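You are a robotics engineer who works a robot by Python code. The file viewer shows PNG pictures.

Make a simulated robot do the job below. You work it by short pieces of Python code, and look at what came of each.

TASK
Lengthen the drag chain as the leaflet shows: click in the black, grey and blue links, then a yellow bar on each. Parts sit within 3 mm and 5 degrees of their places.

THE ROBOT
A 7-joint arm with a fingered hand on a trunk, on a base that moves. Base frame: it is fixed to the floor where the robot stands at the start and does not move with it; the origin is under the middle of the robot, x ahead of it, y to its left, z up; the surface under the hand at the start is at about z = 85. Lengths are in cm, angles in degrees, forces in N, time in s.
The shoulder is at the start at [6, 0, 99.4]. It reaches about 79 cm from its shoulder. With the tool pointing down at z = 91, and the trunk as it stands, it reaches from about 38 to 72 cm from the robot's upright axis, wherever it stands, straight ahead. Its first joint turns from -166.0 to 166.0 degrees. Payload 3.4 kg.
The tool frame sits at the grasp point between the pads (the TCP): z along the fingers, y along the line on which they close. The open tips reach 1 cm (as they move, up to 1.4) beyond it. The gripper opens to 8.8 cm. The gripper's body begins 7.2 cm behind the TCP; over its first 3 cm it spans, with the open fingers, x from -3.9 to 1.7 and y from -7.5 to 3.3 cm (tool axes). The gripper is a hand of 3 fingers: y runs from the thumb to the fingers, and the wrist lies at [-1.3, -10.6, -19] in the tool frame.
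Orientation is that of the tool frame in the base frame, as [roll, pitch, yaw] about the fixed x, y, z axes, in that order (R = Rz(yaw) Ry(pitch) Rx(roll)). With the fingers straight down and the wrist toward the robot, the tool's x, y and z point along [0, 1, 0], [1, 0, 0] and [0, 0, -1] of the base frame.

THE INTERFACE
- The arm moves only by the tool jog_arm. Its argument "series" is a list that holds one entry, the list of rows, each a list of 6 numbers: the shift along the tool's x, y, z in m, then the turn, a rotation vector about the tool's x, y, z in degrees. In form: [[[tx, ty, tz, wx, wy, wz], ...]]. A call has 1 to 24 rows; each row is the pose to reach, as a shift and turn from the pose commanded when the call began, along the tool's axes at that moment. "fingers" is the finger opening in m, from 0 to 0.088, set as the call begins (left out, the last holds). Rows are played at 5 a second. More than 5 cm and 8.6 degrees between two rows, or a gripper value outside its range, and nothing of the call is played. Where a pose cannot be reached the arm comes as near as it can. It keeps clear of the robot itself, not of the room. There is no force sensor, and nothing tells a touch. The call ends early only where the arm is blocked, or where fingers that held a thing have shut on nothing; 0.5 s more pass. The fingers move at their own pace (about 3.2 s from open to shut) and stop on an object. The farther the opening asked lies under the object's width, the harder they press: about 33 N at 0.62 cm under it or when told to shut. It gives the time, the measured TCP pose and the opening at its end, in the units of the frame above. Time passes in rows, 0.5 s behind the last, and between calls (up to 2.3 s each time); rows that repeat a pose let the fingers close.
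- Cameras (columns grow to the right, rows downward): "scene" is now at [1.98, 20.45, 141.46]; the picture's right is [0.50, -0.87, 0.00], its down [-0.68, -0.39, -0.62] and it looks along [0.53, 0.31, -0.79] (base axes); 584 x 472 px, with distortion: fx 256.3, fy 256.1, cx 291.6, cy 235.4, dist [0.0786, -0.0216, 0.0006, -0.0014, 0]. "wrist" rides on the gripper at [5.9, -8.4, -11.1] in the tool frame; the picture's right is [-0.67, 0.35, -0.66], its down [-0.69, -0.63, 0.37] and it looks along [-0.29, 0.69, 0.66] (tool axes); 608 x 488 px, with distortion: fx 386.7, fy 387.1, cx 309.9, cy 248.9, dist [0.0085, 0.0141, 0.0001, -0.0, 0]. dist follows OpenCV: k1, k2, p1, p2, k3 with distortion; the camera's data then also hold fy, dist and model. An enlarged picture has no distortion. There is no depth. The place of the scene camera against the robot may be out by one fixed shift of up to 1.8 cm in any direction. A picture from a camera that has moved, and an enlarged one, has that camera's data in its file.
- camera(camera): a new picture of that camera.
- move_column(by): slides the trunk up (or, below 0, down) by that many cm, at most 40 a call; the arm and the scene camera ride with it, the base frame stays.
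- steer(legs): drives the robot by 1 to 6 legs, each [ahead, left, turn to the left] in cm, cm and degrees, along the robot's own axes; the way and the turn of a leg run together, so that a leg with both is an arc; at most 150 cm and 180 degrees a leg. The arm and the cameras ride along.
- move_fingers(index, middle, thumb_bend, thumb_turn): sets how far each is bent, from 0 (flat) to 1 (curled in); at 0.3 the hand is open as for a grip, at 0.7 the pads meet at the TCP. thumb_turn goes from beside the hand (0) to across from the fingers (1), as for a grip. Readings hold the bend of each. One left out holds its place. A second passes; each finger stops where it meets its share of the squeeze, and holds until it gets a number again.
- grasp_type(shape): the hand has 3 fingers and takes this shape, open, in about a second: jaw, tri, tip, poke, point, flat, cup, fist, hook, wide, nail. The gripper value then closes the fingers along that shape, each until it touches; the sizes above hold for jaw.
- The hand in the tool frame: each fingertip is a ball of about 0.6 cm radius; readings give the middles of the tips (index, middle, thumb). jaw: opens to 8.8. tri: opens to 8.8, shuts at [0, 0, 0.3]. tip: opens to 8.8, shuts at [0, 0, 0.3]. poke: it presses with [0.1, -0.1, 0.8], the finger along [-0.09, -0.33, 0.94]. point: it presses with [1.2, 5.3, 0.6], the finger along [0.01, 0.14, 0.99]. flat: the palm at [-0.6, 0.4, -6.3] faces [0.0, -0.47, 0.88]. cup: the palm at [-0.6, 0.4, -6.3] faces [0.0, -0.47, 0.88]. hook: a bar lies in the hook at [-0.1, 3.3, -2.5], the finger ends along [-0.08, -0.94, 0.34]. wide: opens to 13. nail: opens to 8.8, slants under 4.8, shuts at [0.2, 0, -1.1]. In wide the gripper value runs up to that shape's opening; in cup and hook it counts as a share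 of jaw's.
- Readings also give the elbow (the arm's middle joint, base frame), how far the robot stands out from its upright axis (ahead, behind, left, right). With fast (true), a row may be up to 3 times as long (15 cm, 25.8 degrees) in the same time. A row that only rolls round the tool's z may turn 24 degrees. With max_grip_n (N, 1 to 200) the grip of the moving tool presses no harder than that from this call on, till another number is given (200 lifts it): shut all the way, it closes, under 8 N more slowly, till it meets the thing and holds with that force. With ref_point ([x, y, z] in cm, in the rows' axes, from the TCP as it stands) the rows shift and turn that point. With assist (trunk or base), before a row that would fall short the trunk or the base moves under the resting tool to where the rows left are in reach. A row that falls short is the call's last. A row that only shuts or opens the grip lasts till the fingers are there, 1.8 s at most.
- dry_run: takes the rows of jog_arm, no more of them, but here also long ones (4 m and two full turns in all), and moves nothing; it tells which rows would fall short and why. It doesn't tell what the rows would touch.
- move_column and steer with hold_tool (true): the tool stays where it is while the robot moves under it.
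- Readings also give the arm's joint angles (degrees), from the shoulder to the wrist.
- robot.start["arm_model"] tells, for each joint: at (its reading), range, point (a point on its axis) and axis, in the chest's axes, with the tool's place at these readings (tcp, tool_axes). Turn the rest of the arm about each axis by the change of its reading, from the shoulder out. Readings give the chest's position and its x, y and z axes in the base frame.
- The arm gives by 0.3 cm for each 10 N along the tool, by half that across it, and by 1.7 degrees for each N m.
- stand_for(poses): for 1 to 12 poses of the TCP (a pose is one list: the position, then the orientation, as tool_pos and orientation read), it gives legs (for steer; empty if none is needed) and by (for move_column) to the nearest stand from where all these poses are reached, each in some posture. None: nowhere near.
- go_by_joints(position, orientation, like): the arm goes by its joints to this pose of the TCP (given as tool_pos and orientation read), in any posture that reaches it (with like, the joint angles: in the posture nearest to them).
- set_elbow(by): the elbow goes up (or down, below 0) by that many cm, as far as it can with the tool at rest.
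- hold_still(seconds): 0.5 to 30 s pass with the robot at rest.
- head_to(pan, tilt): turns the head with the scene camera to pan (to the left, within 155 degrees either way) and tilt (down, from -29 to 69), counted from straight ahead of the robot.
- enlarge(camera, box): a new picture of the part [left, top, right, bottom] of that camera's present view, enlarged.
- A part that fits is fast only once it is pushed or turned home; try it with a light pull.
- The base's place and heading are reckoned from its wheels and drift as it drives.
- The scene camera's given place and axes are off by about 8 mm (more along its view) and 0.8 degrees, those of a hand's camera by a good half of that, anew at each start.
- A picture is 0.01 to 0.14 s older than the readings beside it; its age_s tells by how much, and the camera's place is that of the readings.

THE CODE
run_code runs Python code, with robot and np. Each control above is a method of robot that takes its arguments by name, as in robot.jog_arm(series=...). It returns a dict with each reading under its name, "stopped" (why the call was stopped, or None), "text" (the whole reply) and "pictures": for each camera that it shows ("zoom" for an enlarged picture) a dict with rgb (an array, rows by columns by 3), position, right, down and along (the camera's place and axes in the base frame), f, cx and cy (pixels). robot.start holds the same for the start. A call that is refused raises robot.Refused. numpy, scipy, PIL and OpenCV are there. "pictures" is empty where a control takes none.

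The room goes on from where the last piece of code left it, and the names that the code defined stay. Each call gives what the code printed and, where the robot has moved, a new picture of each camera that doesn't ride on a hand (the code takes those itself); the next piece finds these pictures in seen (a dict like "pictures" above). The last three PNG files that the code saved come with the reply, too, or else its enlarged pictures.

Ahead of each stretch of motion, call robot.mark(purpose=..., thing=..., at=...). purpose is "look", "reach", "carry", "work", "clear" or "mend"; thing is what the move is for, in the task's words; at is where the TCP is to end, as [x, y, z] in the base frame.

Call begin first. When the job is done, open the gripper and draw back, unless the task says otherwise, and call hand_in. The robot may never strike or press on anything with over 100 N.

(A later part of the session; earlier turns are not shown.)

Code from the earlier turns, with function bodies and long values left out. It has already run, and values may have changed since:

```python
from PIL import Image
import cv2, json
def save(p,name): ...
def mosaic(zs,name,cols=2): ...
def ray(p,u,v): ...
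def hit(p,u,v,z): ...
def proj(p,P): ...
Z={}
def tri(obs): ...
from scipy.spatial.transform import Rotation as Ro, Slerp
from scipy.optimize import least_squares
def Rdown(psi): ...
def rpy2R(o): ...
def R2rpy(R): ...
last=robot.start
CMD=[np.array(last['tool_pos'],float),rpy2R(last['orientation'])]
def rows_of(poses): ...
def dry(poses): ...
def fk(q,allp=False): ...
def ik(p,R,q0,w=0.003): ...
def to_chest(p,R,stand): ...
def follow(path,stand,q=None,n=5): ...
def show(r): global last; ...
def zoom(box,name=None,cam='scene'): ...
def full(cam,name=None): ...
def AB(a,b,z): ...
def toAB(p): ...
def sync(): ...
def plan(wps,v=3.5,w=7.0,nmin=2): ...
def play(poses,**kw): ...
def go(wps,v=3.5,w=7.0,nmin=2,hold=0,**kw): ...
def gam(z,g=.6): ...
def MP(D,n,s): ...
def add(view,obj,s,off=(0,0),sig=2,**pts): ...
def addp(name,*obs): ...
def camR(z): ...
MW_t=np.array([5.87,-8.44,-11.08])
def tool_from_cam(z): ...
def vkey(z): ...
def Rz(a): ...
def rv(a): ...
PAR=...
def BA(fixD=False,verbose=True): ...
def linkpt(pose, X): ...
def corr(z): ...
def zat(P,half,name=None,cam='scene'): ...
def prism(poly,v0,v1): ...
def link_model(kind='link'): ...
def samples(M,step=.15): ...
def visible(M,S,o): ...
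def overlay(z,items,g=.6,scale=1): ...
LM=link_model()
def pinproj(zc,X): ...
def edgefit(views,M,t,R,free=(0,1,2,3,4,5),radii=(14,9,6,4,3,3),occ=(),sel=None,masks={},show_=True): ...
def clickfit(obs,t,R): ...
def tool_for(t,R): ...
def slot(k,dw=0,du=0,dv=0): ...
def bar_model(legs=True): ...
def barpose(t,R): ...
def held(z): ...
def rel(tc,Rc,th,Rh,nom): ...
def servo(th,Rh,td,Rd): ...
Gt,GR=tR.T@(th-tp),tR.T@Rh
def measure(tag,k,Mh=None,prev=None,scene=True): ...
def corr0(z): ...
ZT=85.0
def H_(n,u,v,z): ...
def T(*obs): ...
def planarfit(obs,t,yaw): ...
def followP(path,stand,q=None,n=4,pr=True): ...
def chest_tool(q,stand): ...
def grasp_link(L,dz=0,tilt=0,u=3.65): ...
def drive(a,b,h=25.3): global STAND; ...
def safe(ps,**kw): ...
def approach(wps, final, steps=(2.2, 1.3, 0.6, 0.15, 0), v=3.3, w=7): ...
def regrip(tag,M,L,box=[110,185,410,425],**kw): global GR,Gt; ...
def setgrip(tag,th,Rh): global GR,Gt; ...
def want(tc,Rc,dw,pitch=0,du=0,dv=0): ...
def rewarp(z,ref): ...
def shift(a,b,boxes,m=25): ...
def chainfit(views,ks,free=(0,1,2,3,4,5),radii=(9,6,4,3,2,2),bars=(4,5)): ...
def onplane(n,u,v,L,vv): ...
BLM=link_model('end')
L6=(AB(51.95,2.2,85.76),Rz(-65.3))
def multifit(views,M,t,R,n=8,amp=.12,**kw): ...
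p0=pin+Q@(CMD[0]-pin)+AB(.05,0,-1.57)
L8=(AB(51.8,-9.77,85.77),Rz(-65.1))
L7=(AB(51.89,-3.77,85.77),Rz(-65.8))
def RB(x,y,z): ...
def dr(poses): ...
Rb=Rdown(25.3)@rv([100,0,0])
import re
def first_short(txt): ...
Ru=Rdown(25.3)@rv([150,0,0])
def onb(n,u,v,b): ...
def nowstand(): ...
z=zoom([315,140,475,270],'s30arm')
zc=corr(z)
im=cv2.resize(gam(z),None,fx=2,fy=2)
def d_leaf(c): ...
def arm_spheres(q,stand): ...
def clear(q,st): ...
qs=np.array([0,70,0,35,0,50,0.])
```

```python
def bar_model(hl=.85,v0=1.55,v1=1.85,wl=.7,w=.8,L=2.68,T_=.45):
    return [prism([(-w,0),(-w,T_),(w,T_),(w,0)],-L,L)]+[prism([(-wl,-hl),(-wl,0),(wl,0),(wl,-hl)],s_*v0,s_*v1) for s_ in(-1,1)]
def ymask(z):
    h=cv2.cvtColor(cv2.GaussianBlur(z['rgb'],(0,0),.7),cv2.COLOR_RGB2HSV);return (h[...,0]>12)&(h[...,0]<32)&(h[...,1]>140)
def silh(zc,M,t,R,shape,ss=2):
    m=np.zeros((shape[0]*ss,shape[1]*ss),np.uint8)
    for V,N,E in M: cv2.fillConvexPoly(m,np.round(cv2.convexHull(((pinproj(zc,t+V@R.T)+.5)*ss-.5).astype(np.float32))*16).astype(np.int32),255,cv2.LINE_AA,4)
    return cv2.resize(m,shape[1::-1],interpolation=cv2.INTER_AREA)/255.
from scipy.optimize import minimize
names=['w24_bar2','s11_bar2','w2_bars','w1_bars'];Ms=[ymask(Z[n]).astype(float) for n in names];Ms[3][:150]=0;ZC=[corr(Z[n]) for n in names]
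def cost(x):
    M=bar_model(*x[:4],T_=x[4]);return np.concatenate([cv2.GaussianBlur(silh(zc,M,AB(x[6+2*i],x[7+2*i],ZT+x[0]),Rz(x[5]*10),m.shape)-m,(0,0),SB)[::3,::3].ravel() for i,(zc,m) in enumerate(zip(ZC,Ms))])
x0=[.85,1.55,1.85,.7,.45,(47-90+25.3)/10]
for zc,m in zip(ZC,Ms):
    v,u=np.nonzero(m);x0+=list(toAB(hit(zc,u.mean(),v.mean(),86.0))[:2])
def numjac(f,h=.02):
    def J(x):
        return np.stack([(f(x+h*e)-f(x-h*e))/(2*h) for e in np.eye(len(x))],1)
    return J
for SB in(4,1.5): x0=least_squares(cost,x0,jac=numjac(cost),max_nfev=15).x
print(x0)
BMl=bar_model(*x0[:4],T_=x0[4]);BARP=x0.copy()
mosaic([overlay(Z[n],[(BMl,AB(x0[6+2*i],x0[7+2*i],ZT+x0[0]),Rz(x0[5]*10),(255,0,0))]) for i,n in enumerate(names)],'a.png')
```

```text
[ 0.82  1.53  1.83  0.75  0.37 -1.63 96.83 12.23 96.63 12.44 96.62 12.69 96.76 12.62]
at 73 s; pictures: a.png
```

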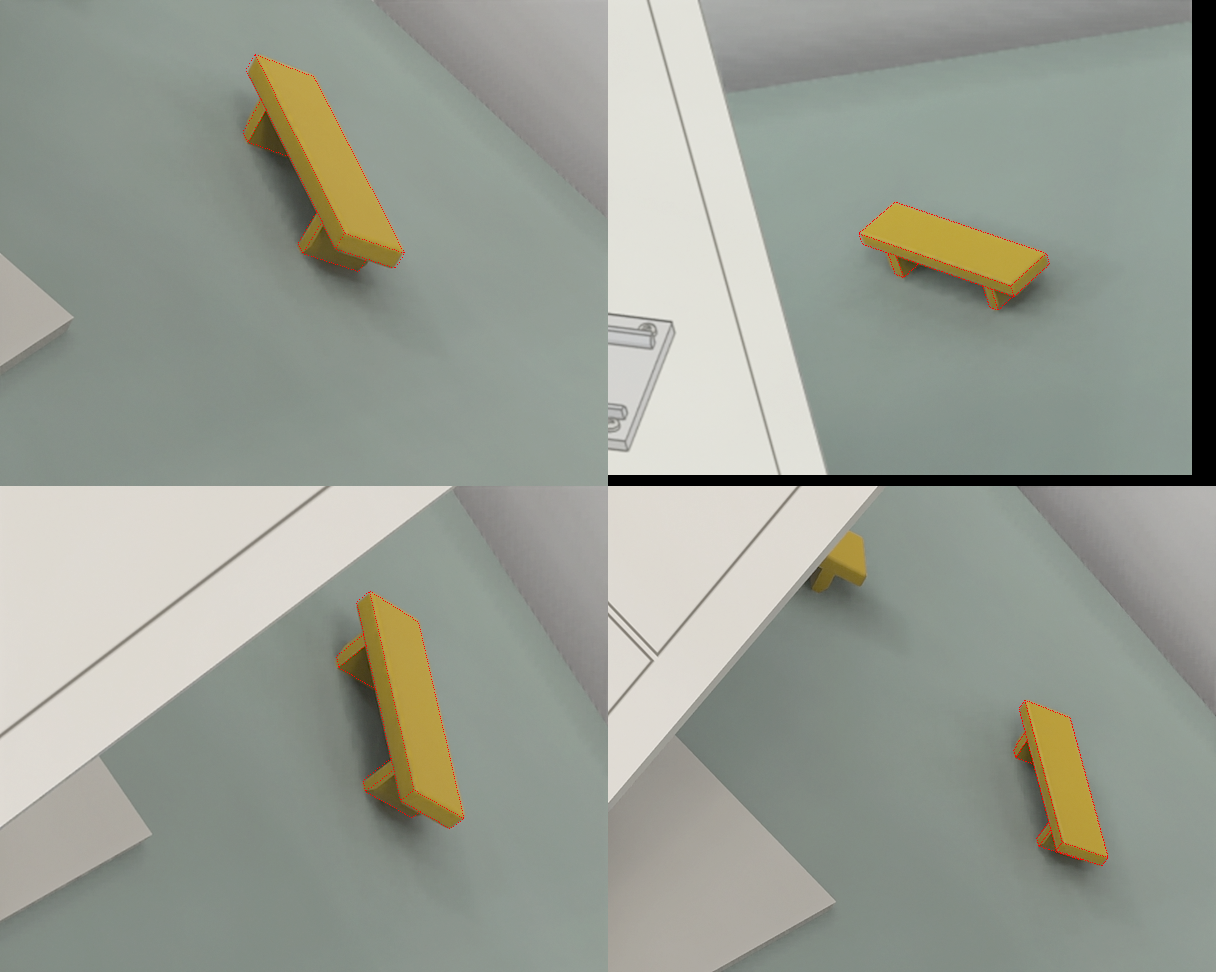

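```python
BMl=bar_model(.8,1.53,1.83,.75,T_=.4);BM=[BMl[0]]
def barfit(view,t,R,free=(0,1,5),ign=(),M=None):
    M=M or BMl;z=Z[view];zc=corr(z);m=ymask(z).astype(float);W=np.ones(m.shape,np.uint8);free=list(free)
    for poly in ign: cv2.fillPoly(W,[np.array(poly,np.int32)],0)
    def upd(x):
        y=np.zeros(6);y[free]=x;return t+y[:3],rv(y[3:]*20)@R
    x=np.zeros(len(free))
    for sb in(8,2):
        f=lambda x:cv2.GaussianBlur((silh(zc,M,*upd(x),m.shape)-m)*W,(0,0),sb)[::3,::3].ravel()
        x=least_squares(f,x,jac=numjac(f),max_nfev=20).x
    o=upd(x);print('bar',toAB(o[0]),R2rpy(o[1]),'miss',round(abs(f(x)).sum()*9/m.sum(),3));return o
zat(AB(69,-12.5,86),20,'s30_bar1');B1=barfit('s30_bar1',AB(69,-12.5,ZT+.8),Rz(-76.4));B1w=barfit('w11_bar1',*B1)
GA=np.array([[0,-1,0],[-1,0,0],[0,0,-1.]])
def grasp_bar(B,dz=0,th=0,ph=0):
    R=B[1]@GA@rv([0,th,0])@rv([-ph,0,0]);return B[0]+[0,0,.2+dz]-R@[-.1,0,.3],R
g=grasp_bar(B1,2.6,-10)
p=CMD[0]+AB(1,0,5)
robot.mark(purpose='clear',thing='blue link',at=p.tolist())
c0=CMD[0].copy();CMD[0]=p0+AB(-.12,.05,-.06);rest=plan([(CMD[0]+[0,0,3],CMD[1]),(p,CMD[1])],v=2.2);first=(CMD[0].copy(),CMD[1]);CMD[0]=c0
play([first]*4+rest,fingers=0.066)
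zat(slot(7,1.7,3,0)[0],52,'s31')
robot.mark(purpose='reach',thing='first yellow bar',at=g[0].tolist())
Rm=Slerp([0,1],Ro.from_matrix([CMD[1],g[1]]))(.75).as_matrix()
if safe(plan([(AB(65,-12.6,93),Rm),g],w=7.3),fingers=0.03):
    save(full('wrist','w32'),'w.png');zoom([150,220,400,420],'w32h','wrist')
    B1w=barfit('w32h',*B1);B1f=barfit('w32h',*B1w,free=(0,1,2,5));print(last['fingertips'])
    mosaic([overlay(Z['w32h'],[(BMl,*B1w,(255,0,0))]),zat(g[0],30,'s32'),gam(Z['s31'])],'a.png')
```

```text
bar [ 69.01 -12.71  85.8 ] [  0.     0.   -76.18] miss 0.039
bar [ 68.9  -12.72  85.8 ] [  0.     0.   -76.02] miss 0.019
{'stopped': None, 'time': 75.5, 'tool_pos': [53.46, 10.56, 93.43], 'orientation': [179.5, -7.0, 115.9], 'finger_gap': 6.49, 'joint angles': [29.6, -2.6, 6.2, 124.6, 40.9, 31.2, -51.9], 'robot x, y, heading': [9.43, -0.77, 25.3], 'chest position': [9.36, -0.91, 99.27]}
err ab [ 0.07 -0.04  0.05] rot [-0.    0.14  0.13]
{'stopped': None, 'time': 78.9, 'tool_pos': [67.93, 17.89, 88.65], 'orientation': [179.7, 9.9, -166.3], 'finger_gap': 2.79, 'joint angles': [25.5, 53.3, 12.6, 52.3, 29.4, 72.9, -108.4], 'robot x, y, heading': [9.43, -0.77, 25.3], 'chest position': [9.42, -0.9, 99.27]}
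err ab [ 0.2  -0.18 -0.23] rot [-0.28  0.1   0.11]
bar [ 68.92 -12.57  85.8 ] [  0.     0.   -74.49] miss 0.262
bar [ 69.89 -11.55  84.06] [  0.     0.   -72.66] miss 0.191
[[0.52, 2.13, 0.43], [-0.89, 2.16, 0.25], [-0.07, -2.21, 0.3]]
at 79 s; pictures: scene, w.png, a.png
```

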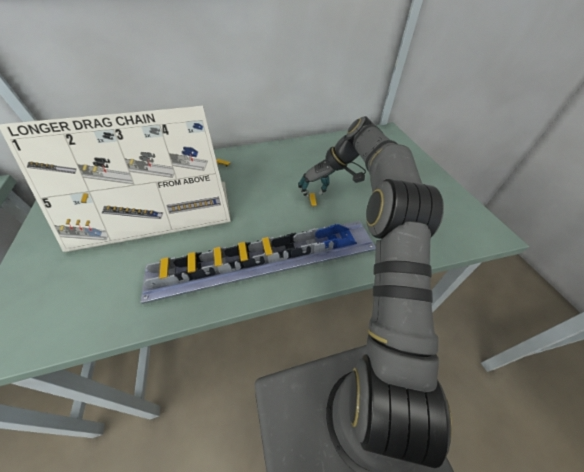

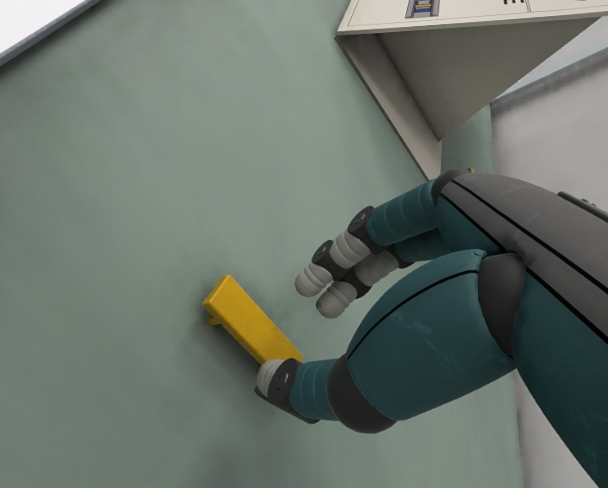

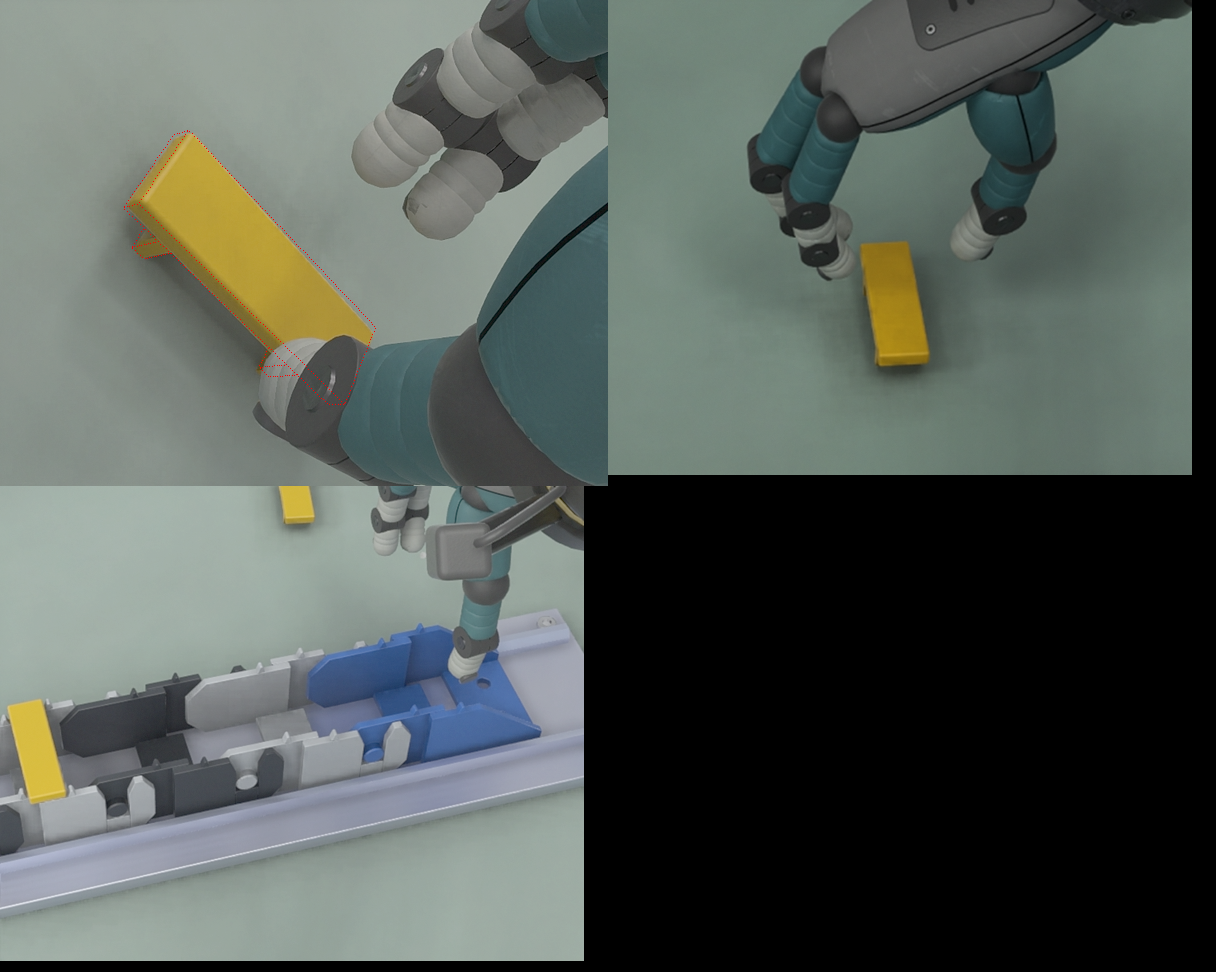

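```python
zoom([330,0,608,200],'w32leaf','wrist')
print(H_('w32',440,140,ZT+.3),H_('w32',378,35,ZT+.3),H_('w32',336,38,ZT+.3),H_('w32',491,102,ZT),H_('w32',471,170,ZT+1.2))
bb=H_('w32',440,140,ZT+.3)[1];print(onb('w32',590,18,bb),onb('w32',491,102,bb))
ignT=[[(250,395),(262,350),(300,328),(380,325),(608,300),(608,486),(250,486)]]
B1w=barfit('w32h',*B1,ign=ignT);B1f=barfit('w32h',*B1w,free=(0,1,2,5),ign=ignT);B1e=edgefit(['w32h'],BMl,*B1w,masks={'w32h':ignT},radii=(6,4,3))
mosaic([overlay(Z['w32h'],[(BMl,*B1w,(255,0,0))]),gam(Z['w32leaf'])],'a.png');print(toAB(tool_from_cam(Z['w32'])[0]-CMD[0]))
```

```text
[85.87 22.18 85.3 ] [71.63 22.01 85.3 ] [67.34 12.82 85.3 ] [109.43  65.24  85.  ] [93.05 23.9  86.2 ]
[ 80.66  22.18 101.  ] [84.07 22.18 91.74]
bar [ 68.96 -12.62  85.8 ] [  0.     0.   -76.38] miss 0.036
bar [ 69.16 -12.41  85.44] [  0.     0.   -75.98] miss 0.014
n 221 med 0.06 ab [ 69.06 -12.51  85.61] rpy [  0.63  -0.48 -76.6 ]
[-0.01 -0.14 -0.17]
at 79 s; pictures: a.png
```

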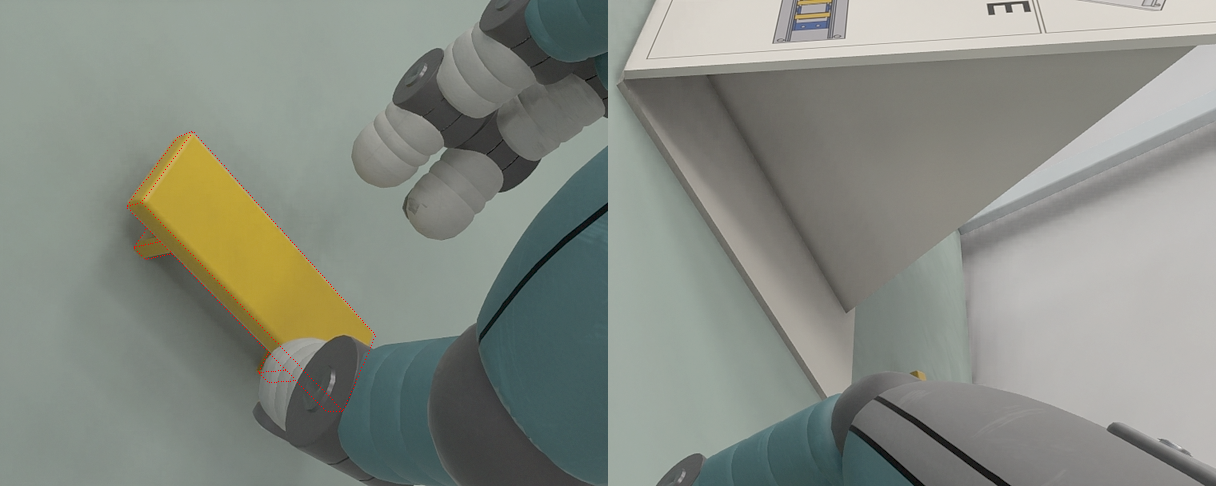

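```python
B1=B1w
def bias(tag): return (tool_from_cam(Z[tag])[0]+np.array(last['tool_pos']))/2-CMD[0]
g=grasp_bar(B1,-.03,-10);e=bias('w32');print(toAB(e));g=(g[0]-e,g[1])
robot.mark(purpose='reach',thing='first yellow bar',at=g[0].tolist())
play([(g[0]+[0,0,d],g[1]) for d in(2.0,1.3,.6,.15,0)])
play([tuple(CMD)]*2,fingers=0.009,max_grip_n=18);print(last['fingertips'])
full('wrist','w33');zoom([190,240,390,400],'w33h','wrist')
mosaic([overlay(Z['w33h'],[(BMl,*B1,(255,0,0))]),zat(g[0],20,'s33')],'a.png')
```

```text
[ 0.1  -0.16 -0.2 ]
{'stopped': None, 'time': 80.3, 'tool_pos': [67.69, 18.15, 86.42], 'orientation': [179.7, 9.9, -166.3], 'finger_gap': 2.79, 'joint angles': [25.7, 54.4, 12.9, 54.8, 29.6, 69.8, -110.4], 'robot x, y, heading': [9.43, -0.77, 25.3], 'chest position': [9.55, -1.05, 99.28]}
err ab [ 0.23 -0.09 -0.03] rot [-0.31  0.1  -0.08]
{'stopped': None, 'time': 81.5, 'tool_pos': [67.68, 18.15, 86.42], 'orientation': [179.7, 9.9, -166.3], 'finger_gap': 1.29, 'joint angles': [25.7, 54.4, 12.9, 54.8, 29.6, 69.8, -110.3], 'robot x, y, heading': [9.43, -0.77, 25.3], 'chest position': [9.54, -1.04, 99.28]}
err ab [ 0.23 -0.09 -0.03] rot [-0.31  0.1  -0.08]
[[0.35, 1.05, 0.3], [-0.93, 1.1, 0.29], [-0.01, -1.2, 0.19]]
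at 82 s; pictures: scene, a.png
```

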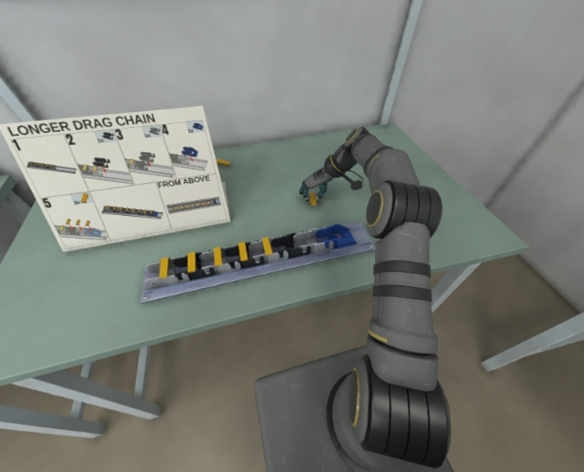

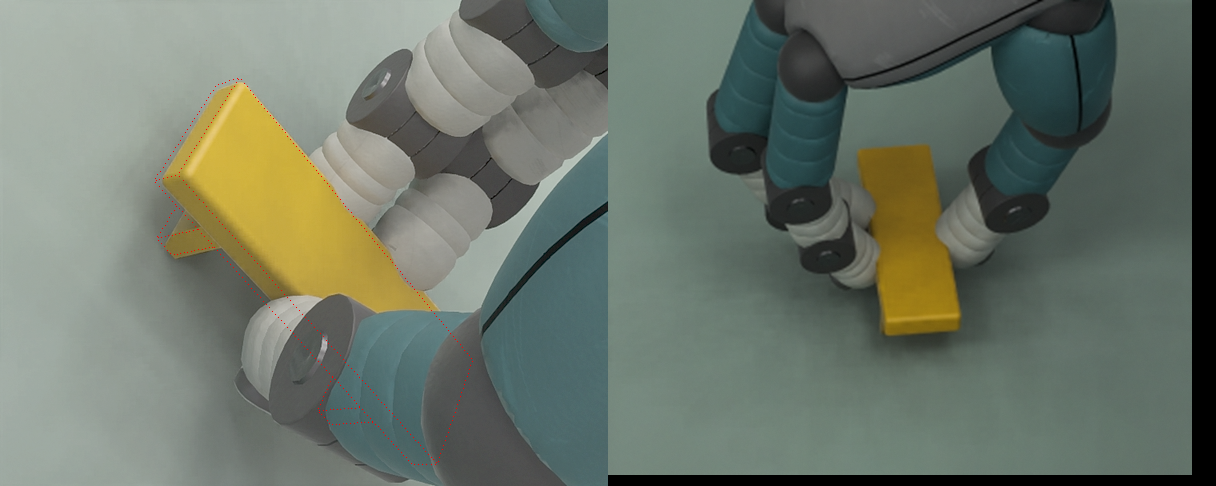

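```python
ign33=[[(235,375),(245,320),(290,285),(345,288),(375,305),(480,305),(608,300),(608,486),(235,486)],[(300,150),(340,110),(470,200),(450,290),(415,295)]]
Bh=edgefit(['w33h'],BMl,*B1,masks={'w33h':ign33},free=(0,1,5),radii=(9,6,4,3));setgrip('w33',*Bh);print(Gt,R2rpy(GR))
tb,Rb_=barpose(*L6);p1,R1=tool_for(tb+[0,0,1.7],Rb_);p1=p1-AB(.15,-.1,0)
robot.mark(purpose='carry',thing='first yellow bar',at=p1.tolist())
r=safe(plan([(CMD[0]+AB(-.3,0,3),CMD[1]),(AB(63,-8,93.5),CMD[1]@rv([0,0,-4])),(p1+AB(1.5,-1,2),R1),(p1,R1)],v=3.2))
print(last['fingertips'])
save(full('wrist','w34'),'w.png');zoom([190,240,390,400],'w34h','wrist');zoom([100,200,420,460],'w34c','wrist');zat(tb+[0,0,.8],24,'s34')
Bh=held(Z['w34'])
mosaic([overlay(Z[n],[(BMl,*Bh,(255,0,0)),(LM,*L6,(255,255,0))]) for n in('w34h','w34c','s34')],'a.png')
```

```text
n 116 med 0.45 ab [ 69.03 -12.55  85.8 ] rpy [  0.     0.   -75.73]
[-0.08  0.11  0.61] [169.93  -0.08 -90.6 ]
{'stopped': None, 'time': 84.1, 'tool_pos': [47.13, 21.36, 91.5], 'orientation': [180.0, 9.8, -156.3], 'finger_gap': 1.22, 'joint angles': [30.1, 10.8, 21.1, 112.7, 40.2, 60.6, -122.8], 'robot x, y, heading': [9.43, -0.77, 25.3], 'chest position': [9.36, -0.88, 99.34]}
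err ab [ 0.16 -0.05 -0.03] rot [0.09 0.27 0.38]
[[0.35, 1.05, 0.3], [-0.93, 1.1, 0.29], [-0.01, -1.2, 0.19]]
at 84 s; pictures: scene, w.png, a.png
```

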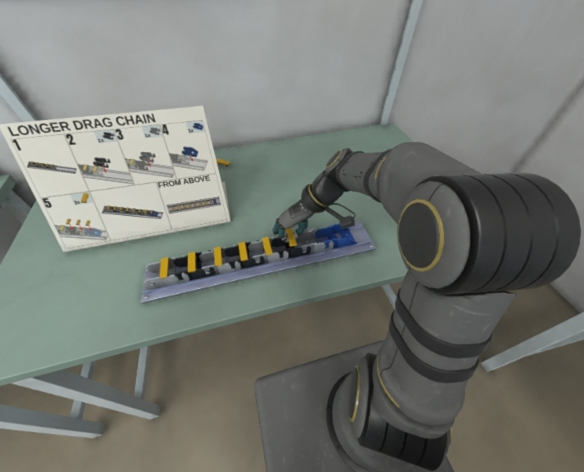

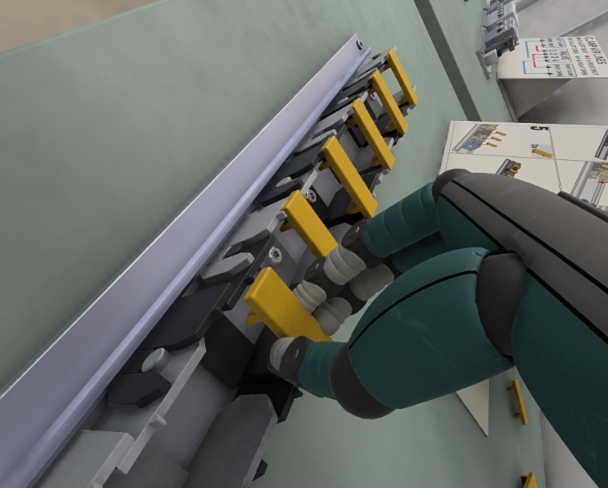

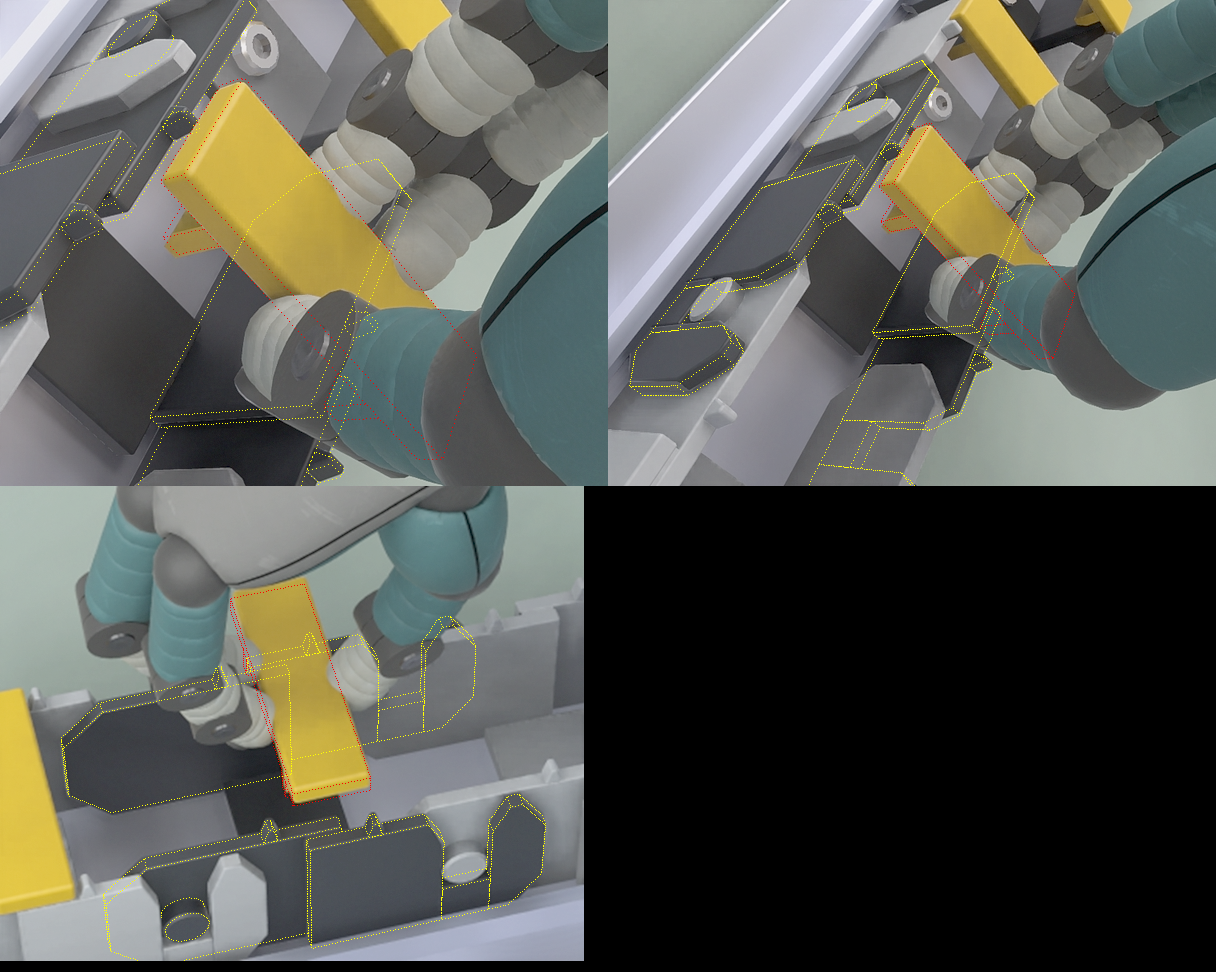

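```python
def anchor(view,L,M=None,occ=(),masks={},radii=(7,5,3,2)):
    # shift this view's camera so that link L is seen where it is believed to be
    z=Z[view];PAR[vkey(z)]=np.zeros(6);t,R=edgefit([view],M or LM,*L,free=(0,1),occ=occ,masks=masks,radii=radii)
    PAR[vkey(z)]=np.r_[L[0]-t,0,0,0];print('  shift',toAB(L[0]-t))
L5=(AB(52.0,8.21,85.76),Rz(-65.05))
def linkobs(k,Bh): return [(LM if j<8 else BLM,*LL[j]) for j in LL if j!=k]+[(BMl,*Bh)]
LL={5:L5,6:L6,7:L7,8:L8}
anchor('w34c',L6,occ=linkobs(6,Bh),masks={'w34c':[[(320,255),(360,140),(608,0),(608,420),(380,330),(320,330)]]})
anchor('s34',L6,occ=linkobs(6,Bh),masks={'s34':[[(80,0),(520,0),(400,230),(240,270),(150,220)]]})
ignS=[[(150,60),(235,60),(235,140),(285,215),(280,270),(150,270)],[(322,170),(400,100),(400,240),(335,235)],[(200,0),(400,0),(400,75),(230,112)]]
Bh=edgefit(['w34h','s34'],BMl,*held(Z['w34']),masks={'w34h':ign33,'s34':ignS},radii=(9,6,4,3,3))
def barrel(B,L):
    tb,Rb_=barpose(*L);print('BAR offset',Rb_.T@(B[0]-tb),'rot',Ro.from_matrix(Rb_.T@B[1]).as_rotvec(degrees=True))
barrel(Bh,L6)
zoom([440,370,590,488],'w34far','wrist')
mosaic([overlay(Z[n],[(BMl,*Bh,(255,0,0)),(LM,*L6,(255,255,0))]) for n in('w34h','w34c','s34')]+[Z['w34far']],'a.png')
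```

```text
n 587 med 0.52 ab [51.9   2.29 85.76] rpy [  0.    0.  -65.3]
  shift [ 0.05 -0.09  0.  ]
n 638 med 0.43 ab [52.    2.18 85.76] rpy [  0.    0.  -65.3]
  shift [-0.05  0.02  0.  ]
n 271 med 0.47 ab [51.95 -0.95 90.87] rpy [  1.03  -1.31 -66.2 ]
BAR offset [0.17 0.04 1.63] rot [ 1.02 -1.32 -0.89]
at 84 s; pictures: a.png
```

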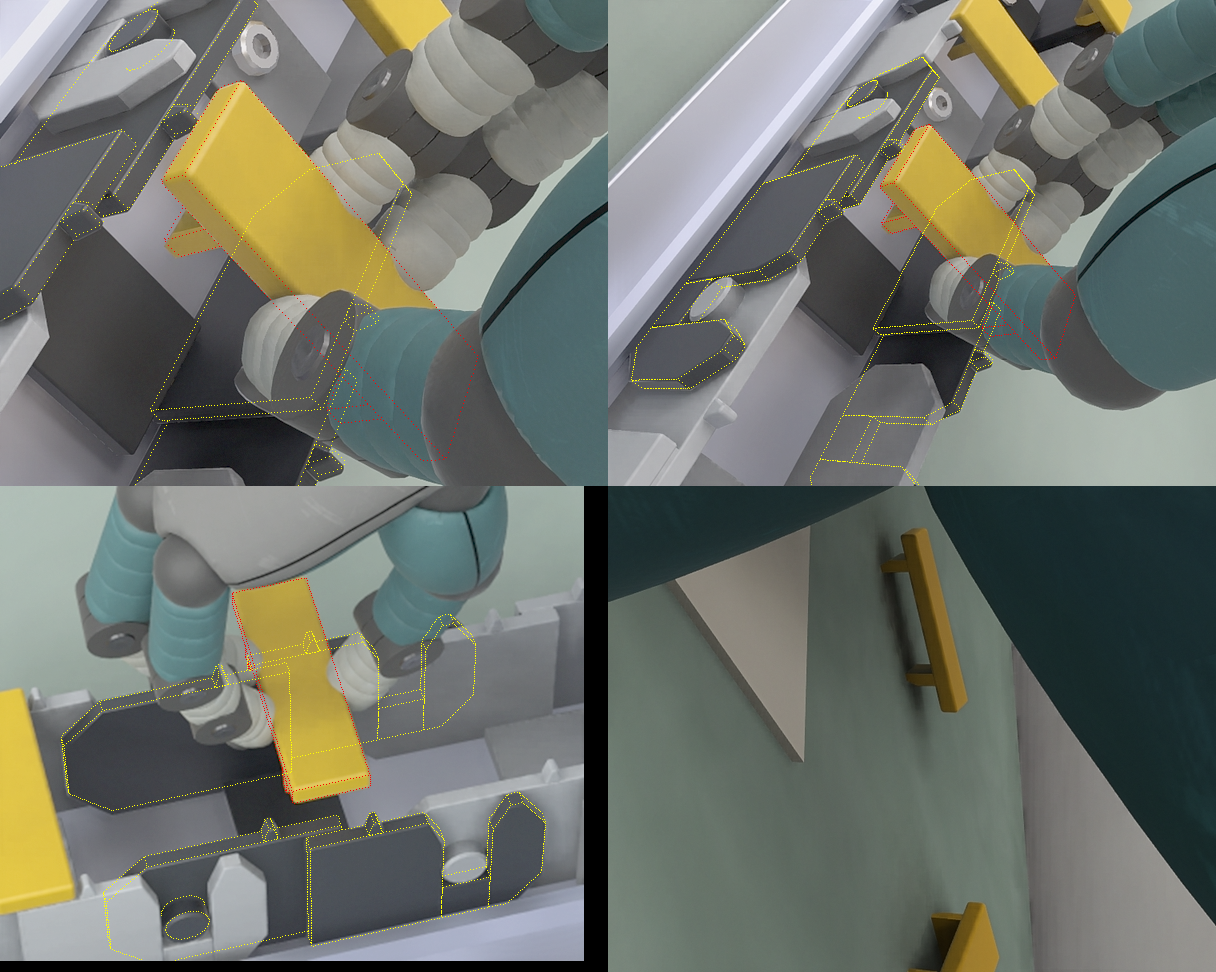

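```python
B3=barfit('w34far',AB(94.8,22.5,85.8),Rz(42+25.3+180),ign=[[(250,380),(608,380),(608,486),(250,486)]])
def setgripc(tag,t,R):
    global Gt,GR
    z=Z[tag];tp,tR=tool_from_cam(z);tp=tp+PAR.get(vkey(z),np.zeros(6))[:3];Gt,GR=tR.T@(t-tp),tR.T@R
def heldc(z):
    t,R=held(z);return t+PAR.get(vkey(z),np.zeros(6))[:3],R
setgripc('w34',*Bh)
p0,R=servo(*Bh,*barpose(*L6))
robot.mark(purpose='carry',thing='first yellow bar',at=(p0+[0,0,.3]).tolist())
play([(p0+[0,0,d],R) for d in(1.35,1.05,.75,.5,.3)])
def barcheck(tag,k,ignW=ign33):
    L=LL[k];tb=barpose(*L)[0];M=LM if k<8 else BLM
    full('wrist',tag);zoom([190,240,390,400],tag+'h','wrist');zoom([100,200,420,460],tag+'c','wrist');zat(tb+[0,0,.5],22,tag+'s')
    Bh=held(Z[tag]);tp,tR=Z[tag]['tool']
    def fm(v):
        zc=corr(Z[v]);out=[]
        for f in Z[v]['tips']:
            pts=np.array([f+np.array([0,np.sign(f[1])*.55*h,-h])+d for h in(0,2.5) for d in np.r_[np.eye(3),-np.eye(3),[[.7,.7,0],[.7,-.7,0],[-.7,.7,0],[-.7,-.7,0],[0,.7,.7],[0,-.7,.7],[.7,0,.7],[-.7,0,.7]]]*.8])
            out.append(cv2.convexHull(pinproj(zc,tp+pts@tR.T).astype(np.float32))[:,0])
        return out
    mk={v:fm(v) for v in(tag+'h',tag+'c',tag+'s')}
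    anchor(tag+'c',L,M,occ=linkobs(k,Bh),masks=mk);anchor(tag+'s',L,M,occ=linkobs(k,Bh),masks=mk)
    Bh=edgefit([tag+'h',tag+'s'],BMl,*heldc(Z[tag]),masks=mk,occ=[(M,*L)],radii=(9,6,4,3,3));barrel(Bh,L)
    mosaic([overlay(Z[n],[(BMl,*Bh,(255,0,0)),(M,*L,(255,255,0))]) for n in(tag+'h',tag+'s')]+[gam(Z[tag+'h']),gam(Z[tag+'s'])],'a.png');print(last['fingertips'])
    return Bh
Bh=barcheck('w35',6)
```

```text
bar [95.12 22.25 85.8 ] [   0.      0.   -117.32] miss 0.061
{'stopped': None, 'time': 85.7, 'tool_pos': [47.0, 21.36, 90.27], 'orientation': [178.7, 9.2, -155.5], 'finger_gap': 1.18, 'joint angles': [30.2, 13.1, 21.1, 112.7, 40.7, 60.3, -124.7], 'robot x, y, heading': [9.43, -0.76, 25.3], 'chest position': [9.38, -0.87, 99.35]}
err ab [ 0.07 -0.14  0.06] rot [ 0.09 -0.16  0.25]
n 321 med 0.3 ab [51.99  2.28 85.76] rpy [  0.    0.  -65.3]
  shift [-0.04 -0.08  0.  ]
n 572 med 0.42 ab [52.02  2.17 85.76] rpy [  0.    0.  -65.3]
  shift [-0.07  0.03  0.  ]
n 172 med 0.63 ab [52.11 -0.71 89.68] rpy [  2.49  -3.96 -66.3 ]
BAR offset [-0.07  0.2   0.44] rot [ 2.45 -3.98 -0.92]
[[0.49, 0.99, 0.36], [-0.87, 1.2, 0.33], [-0.08, -1.34, 0.23]]
at 86 s; pictures: scene, a.png
```

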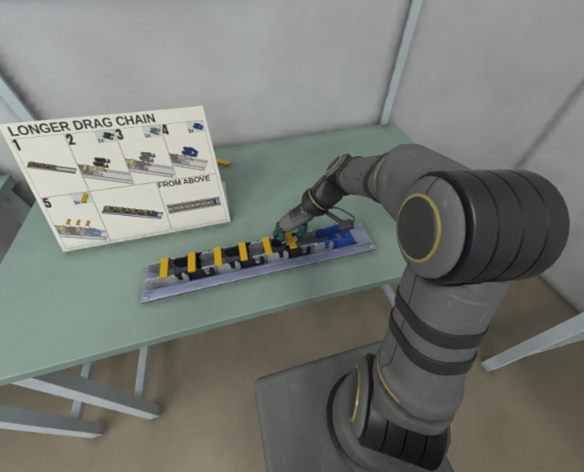

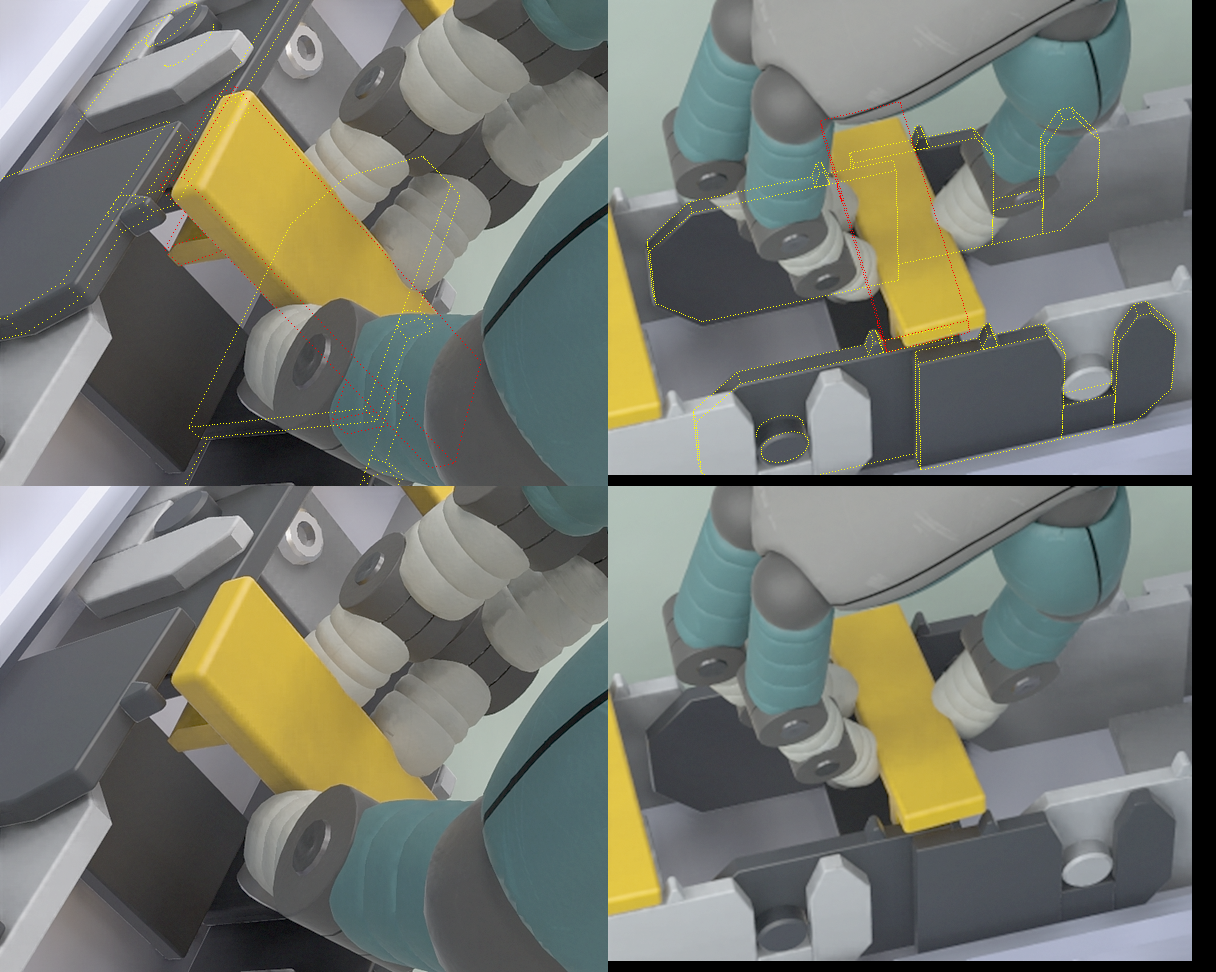

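```python
def barfit2(views,t,R,ign={},free=(0,1,2,3,4,5),occ=()):
    free=list(free);dat=[]
    for v in views:
        z=Z[v];zc=corr(z);m=ymask(z);s0=silh(zc,BMl,t,R,m.shape)>.5
        n,lab=cv2.connectedComponents(m.astype(np.uint8));keep=[i for i in range(1,n) if (s0&(lab==i)).sum()>.3*(lab==i).sum()]
        m=np.isin(lab,keep).astype(float);W=np.ones(m.shape,np.uint8)
        for poly in ign.get(v,[]): cv2.fillPoly(W,[np.array(poly,np.int32)],0)
        dat.append((zc,m,W))
    def upd(x):
        y=np.zeros(6);y[free]=x;return t+y[:3],rv(y[3:]*20)@R
    x=np.zeros(len(free))
    for sb in(6,2):
        f=lambda x:np.concatenate([cv2.GaussianBlur((silh(zc,BMs,*upd(x),m.shape)-m)*W,(0,0),sb)[::3,::3].ravel() for zc,m,W in dat])
        x=least_squares(f,x,jac=numjac(f),max_nfev=20).x
    o=upd(x);print('bar',toAB(o[0]),R2rpy(o[1]),'miss',round(abs(f(x)).sum()*9/sum(d[1].sum() for d in dat),3));return o
# outline model with the rounded edges cut off
Vc=np.array([[sx*(.8-(.055 if k!=0 else 0)),sy*(2.68-(.055 if k!=1 else 0)),.2+sz*(.2-(.055 if k!=2 else 0))] for sx in(-1,1) for sy in(-1,1) for sz in(-1,1) for k in range(3)])
BMs=[(Vc,None,None)]+BMl[1:]
ign35=[[(235,385),(245,325),(290,295),(345,290),(385,305),(480,305),(608,300),(608,486),(235,486)],[(300,160),(340,110),(470,200),(450,295),(400,295)]]
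ignS=[[(150,60),(232,60),(232,160),(280,240),(275,300),(150,300)],[(318,205),(380,130),(400,250),(345,260)],[(200,0),(400,0),(400,90),(225,135)]]
Bh=barfit2(['w35h','w35s'],*heldc(Z['w35']),ign={'w35h':ign35,'w35s':ignS});barrel(Bh,L6)
B34=barfit2(['w34h','s34'],*heldc(Z['w34']),ign={'w34h':ign33,'s34':[[(150,60),(235,60),(235,140),(285,215),(280,270),(150,270)],[(322,170),(400,100),(400,240),(335,235)],[(200,0),(400,0),(400,75),(230,112)]]});barrel(B34,L6)
mosaic([overlay(Z[n],[(BMl,*Bh,(255,0,0)),(BMl,*barpose(*L6),(0,255,0))]) for n in('w35h','w35s')]+[overlay(Z[n],[(BMl,*B34,(255,0,0))]) for n in('w34h','s34')],'a.png')
```

```text
bar [52.01 -0.78 89.88] [ -1.51   1.57 -62.07] miss 0.038
BAR offset [0.   0.09 0.64] rot [-1.55  1.52  3.25]
bar [51.95 -0.94 90.91] [  2.48   0.61 -66.21] miss 0.026
BAR offset [0.16 0.03 1.68] rot [ 2.49  0.59 -0.93]
at 86 s; pictures: a.png
```

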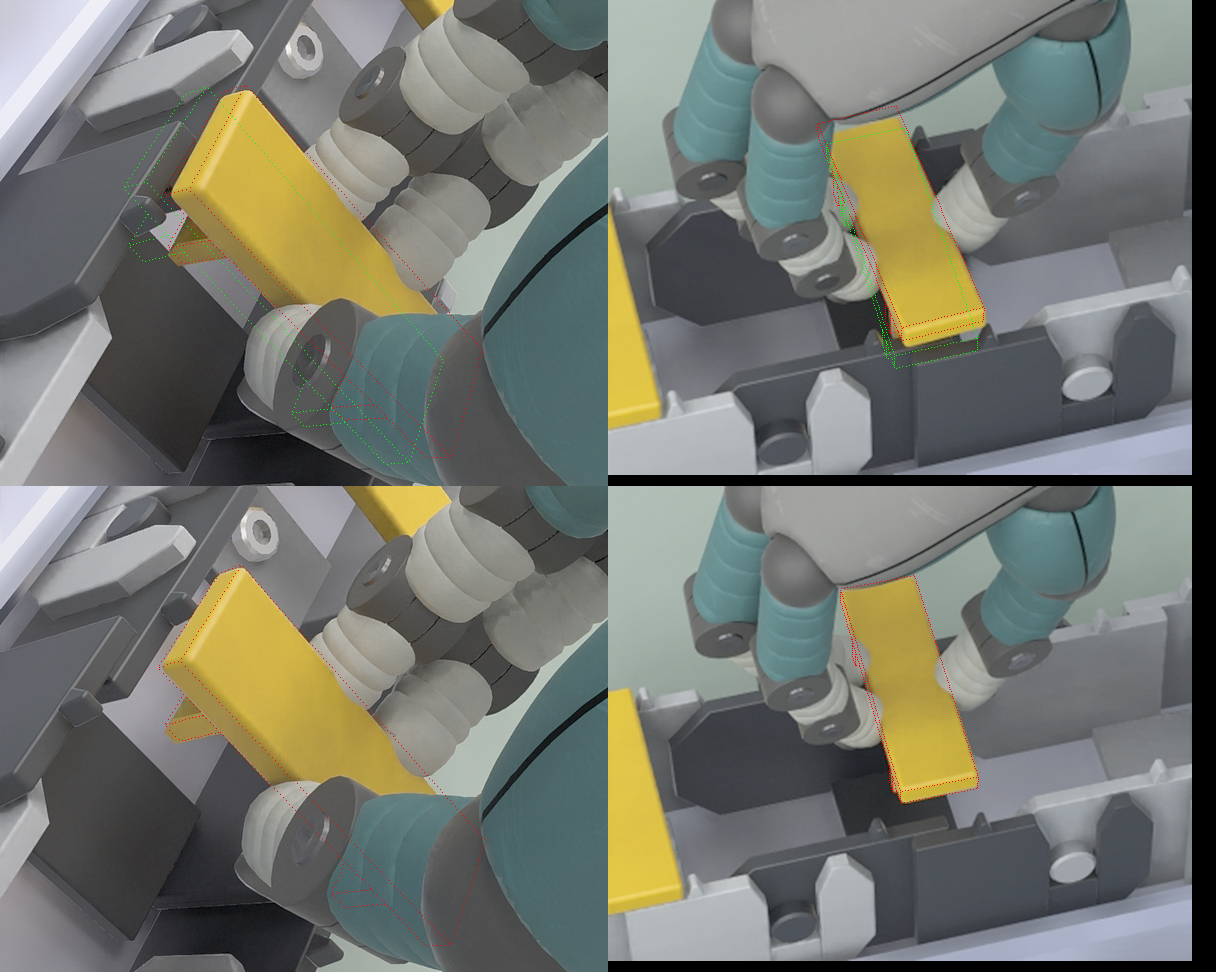

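```python
setgripc('w35',*Bh)
Q=Rz(-3.0);p0=Bh[0]+Q@(CMD[0]-Bh[0])+AB(-.07,0,-.64);R=Q@CMD[1]
robot.mark(purpose='work',thing='first yellow bar',at=p0.tolist())
play([(p0+[0,0,d],R) for d in(.6,.45,.25,.05,-.15)])
def barcheck(tag,k,ignW=ign35,ignS_=None):
    L=LL[k];tb=barpose(*L)[0];M=LM if k<8 else BLM
    full('wrist',tag);zoom([190,240,390,400],tag+'h','wrist');zoom([100,200,420,460],tag+'c','wrist');zat(tb+[0,0,.5],22,tag+'s')
    Bh=held(Z[tag]);tp,tR=Z[tag]['tool']
    def fm(v):
        zc=corr(Z[v]);out=[];dirs=np.array([[i,j,l] for i in(-1,0,1) for j in(-1,0,1) for l in(-1,0,1) if(i or j or l)],float);dirs/=np.linalg.norm(dirs,axis=1)[:,None]
        for f in Z[v]['tips']:
            pts=np.array([f+np.array([0,np.sign(f[1])*.5*h,-h])+d for h in(0,4) for d in dirs*.75])
            out.append(cv2.convexHull(pinproj(zc,tp+pts@tR.T).astype(np.float32))[:,0])
        if Z[v]['cam']=='scene':
            pts=np.array([np.array(c)+d*r_ for c,r_ in(((-.6,2,-6),1.6),((-1,-2,-8.5),2.6)) for d in dirs]);out.append(cv2.convexHull(pinproj(zc,tp+pts@tR.T).astype(np.float32))[:,0])
        return out
    mk={v:fm(v) for v in(tag+'h',tag+'c',tag+'s')};mk[tag+'h']+=ignW;mk[tag+'s']+=ignS_ or []
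    anchor(tag+'c',L,M,occ=linkobs(k,Bh),masks=mk);anchor(tag+'s',L,M,occ=linkobs(k,Bh),masks=mk)
    Bh=barfit2([tag+'h',tag+'s'],*heldc(Z[tag]),ign=mk);barrel(Bh,L)
    mosaic([overlay(Z[n],[(BMl,*Bh,(255,0,0)),(BM,*barpose(*L),(0,255,0)),(M,*L,(255,255,0))]) for n in(tag+'h',tag+'s')]+[gam(Z[tag+'h']),gam(Z[tag+'s'])],'a.png');print(last['fingertips'])
    return Bh
Bh=barcheck('w36',6)
```

```text
{'stopped': None, 'time': 87.1, 'tool_pos': [47.03, 21.3, 89.63], 'orientation': [178.7, 9.3, -158.4], 'finger_gap': 1.21, 'joint angles': [30.2, 12.6, 21.0, 114.7, 42.3, 57.5, -124.1], 'robot x, y, heading': [9.43, -0.76, 25.3], 'chest position': [9.34, -0.9, 99.36]}
err ab [ 0.13 -0.23  0.21] rot [ 0.08 -0.26  0.15]
n 395 med 0.38 ab [51.96  2.32 85.76] rpy [  0.    0.  -65.3]
  shift [-0.01 -0.12  0.  ]
n 507 med 0.41 ab [52.01  2.16 85.76] rpy [  0.    0.  -65.3]
  shift [-0.06  0.04  0.  ]
bar [51.94 -0.79 89.35] [  1.57   0.8  -65.44] miss 0.04
BAR offset [0.01 0.03 0.11] rot [ 1.57  0.8  -0.15]
[[0.49, 0.99, 0.36], [-0.91, 1.08, 0.28], [-0.08, -1.34, 0.23]]
at 87 s; pictures: scene, a.png
```

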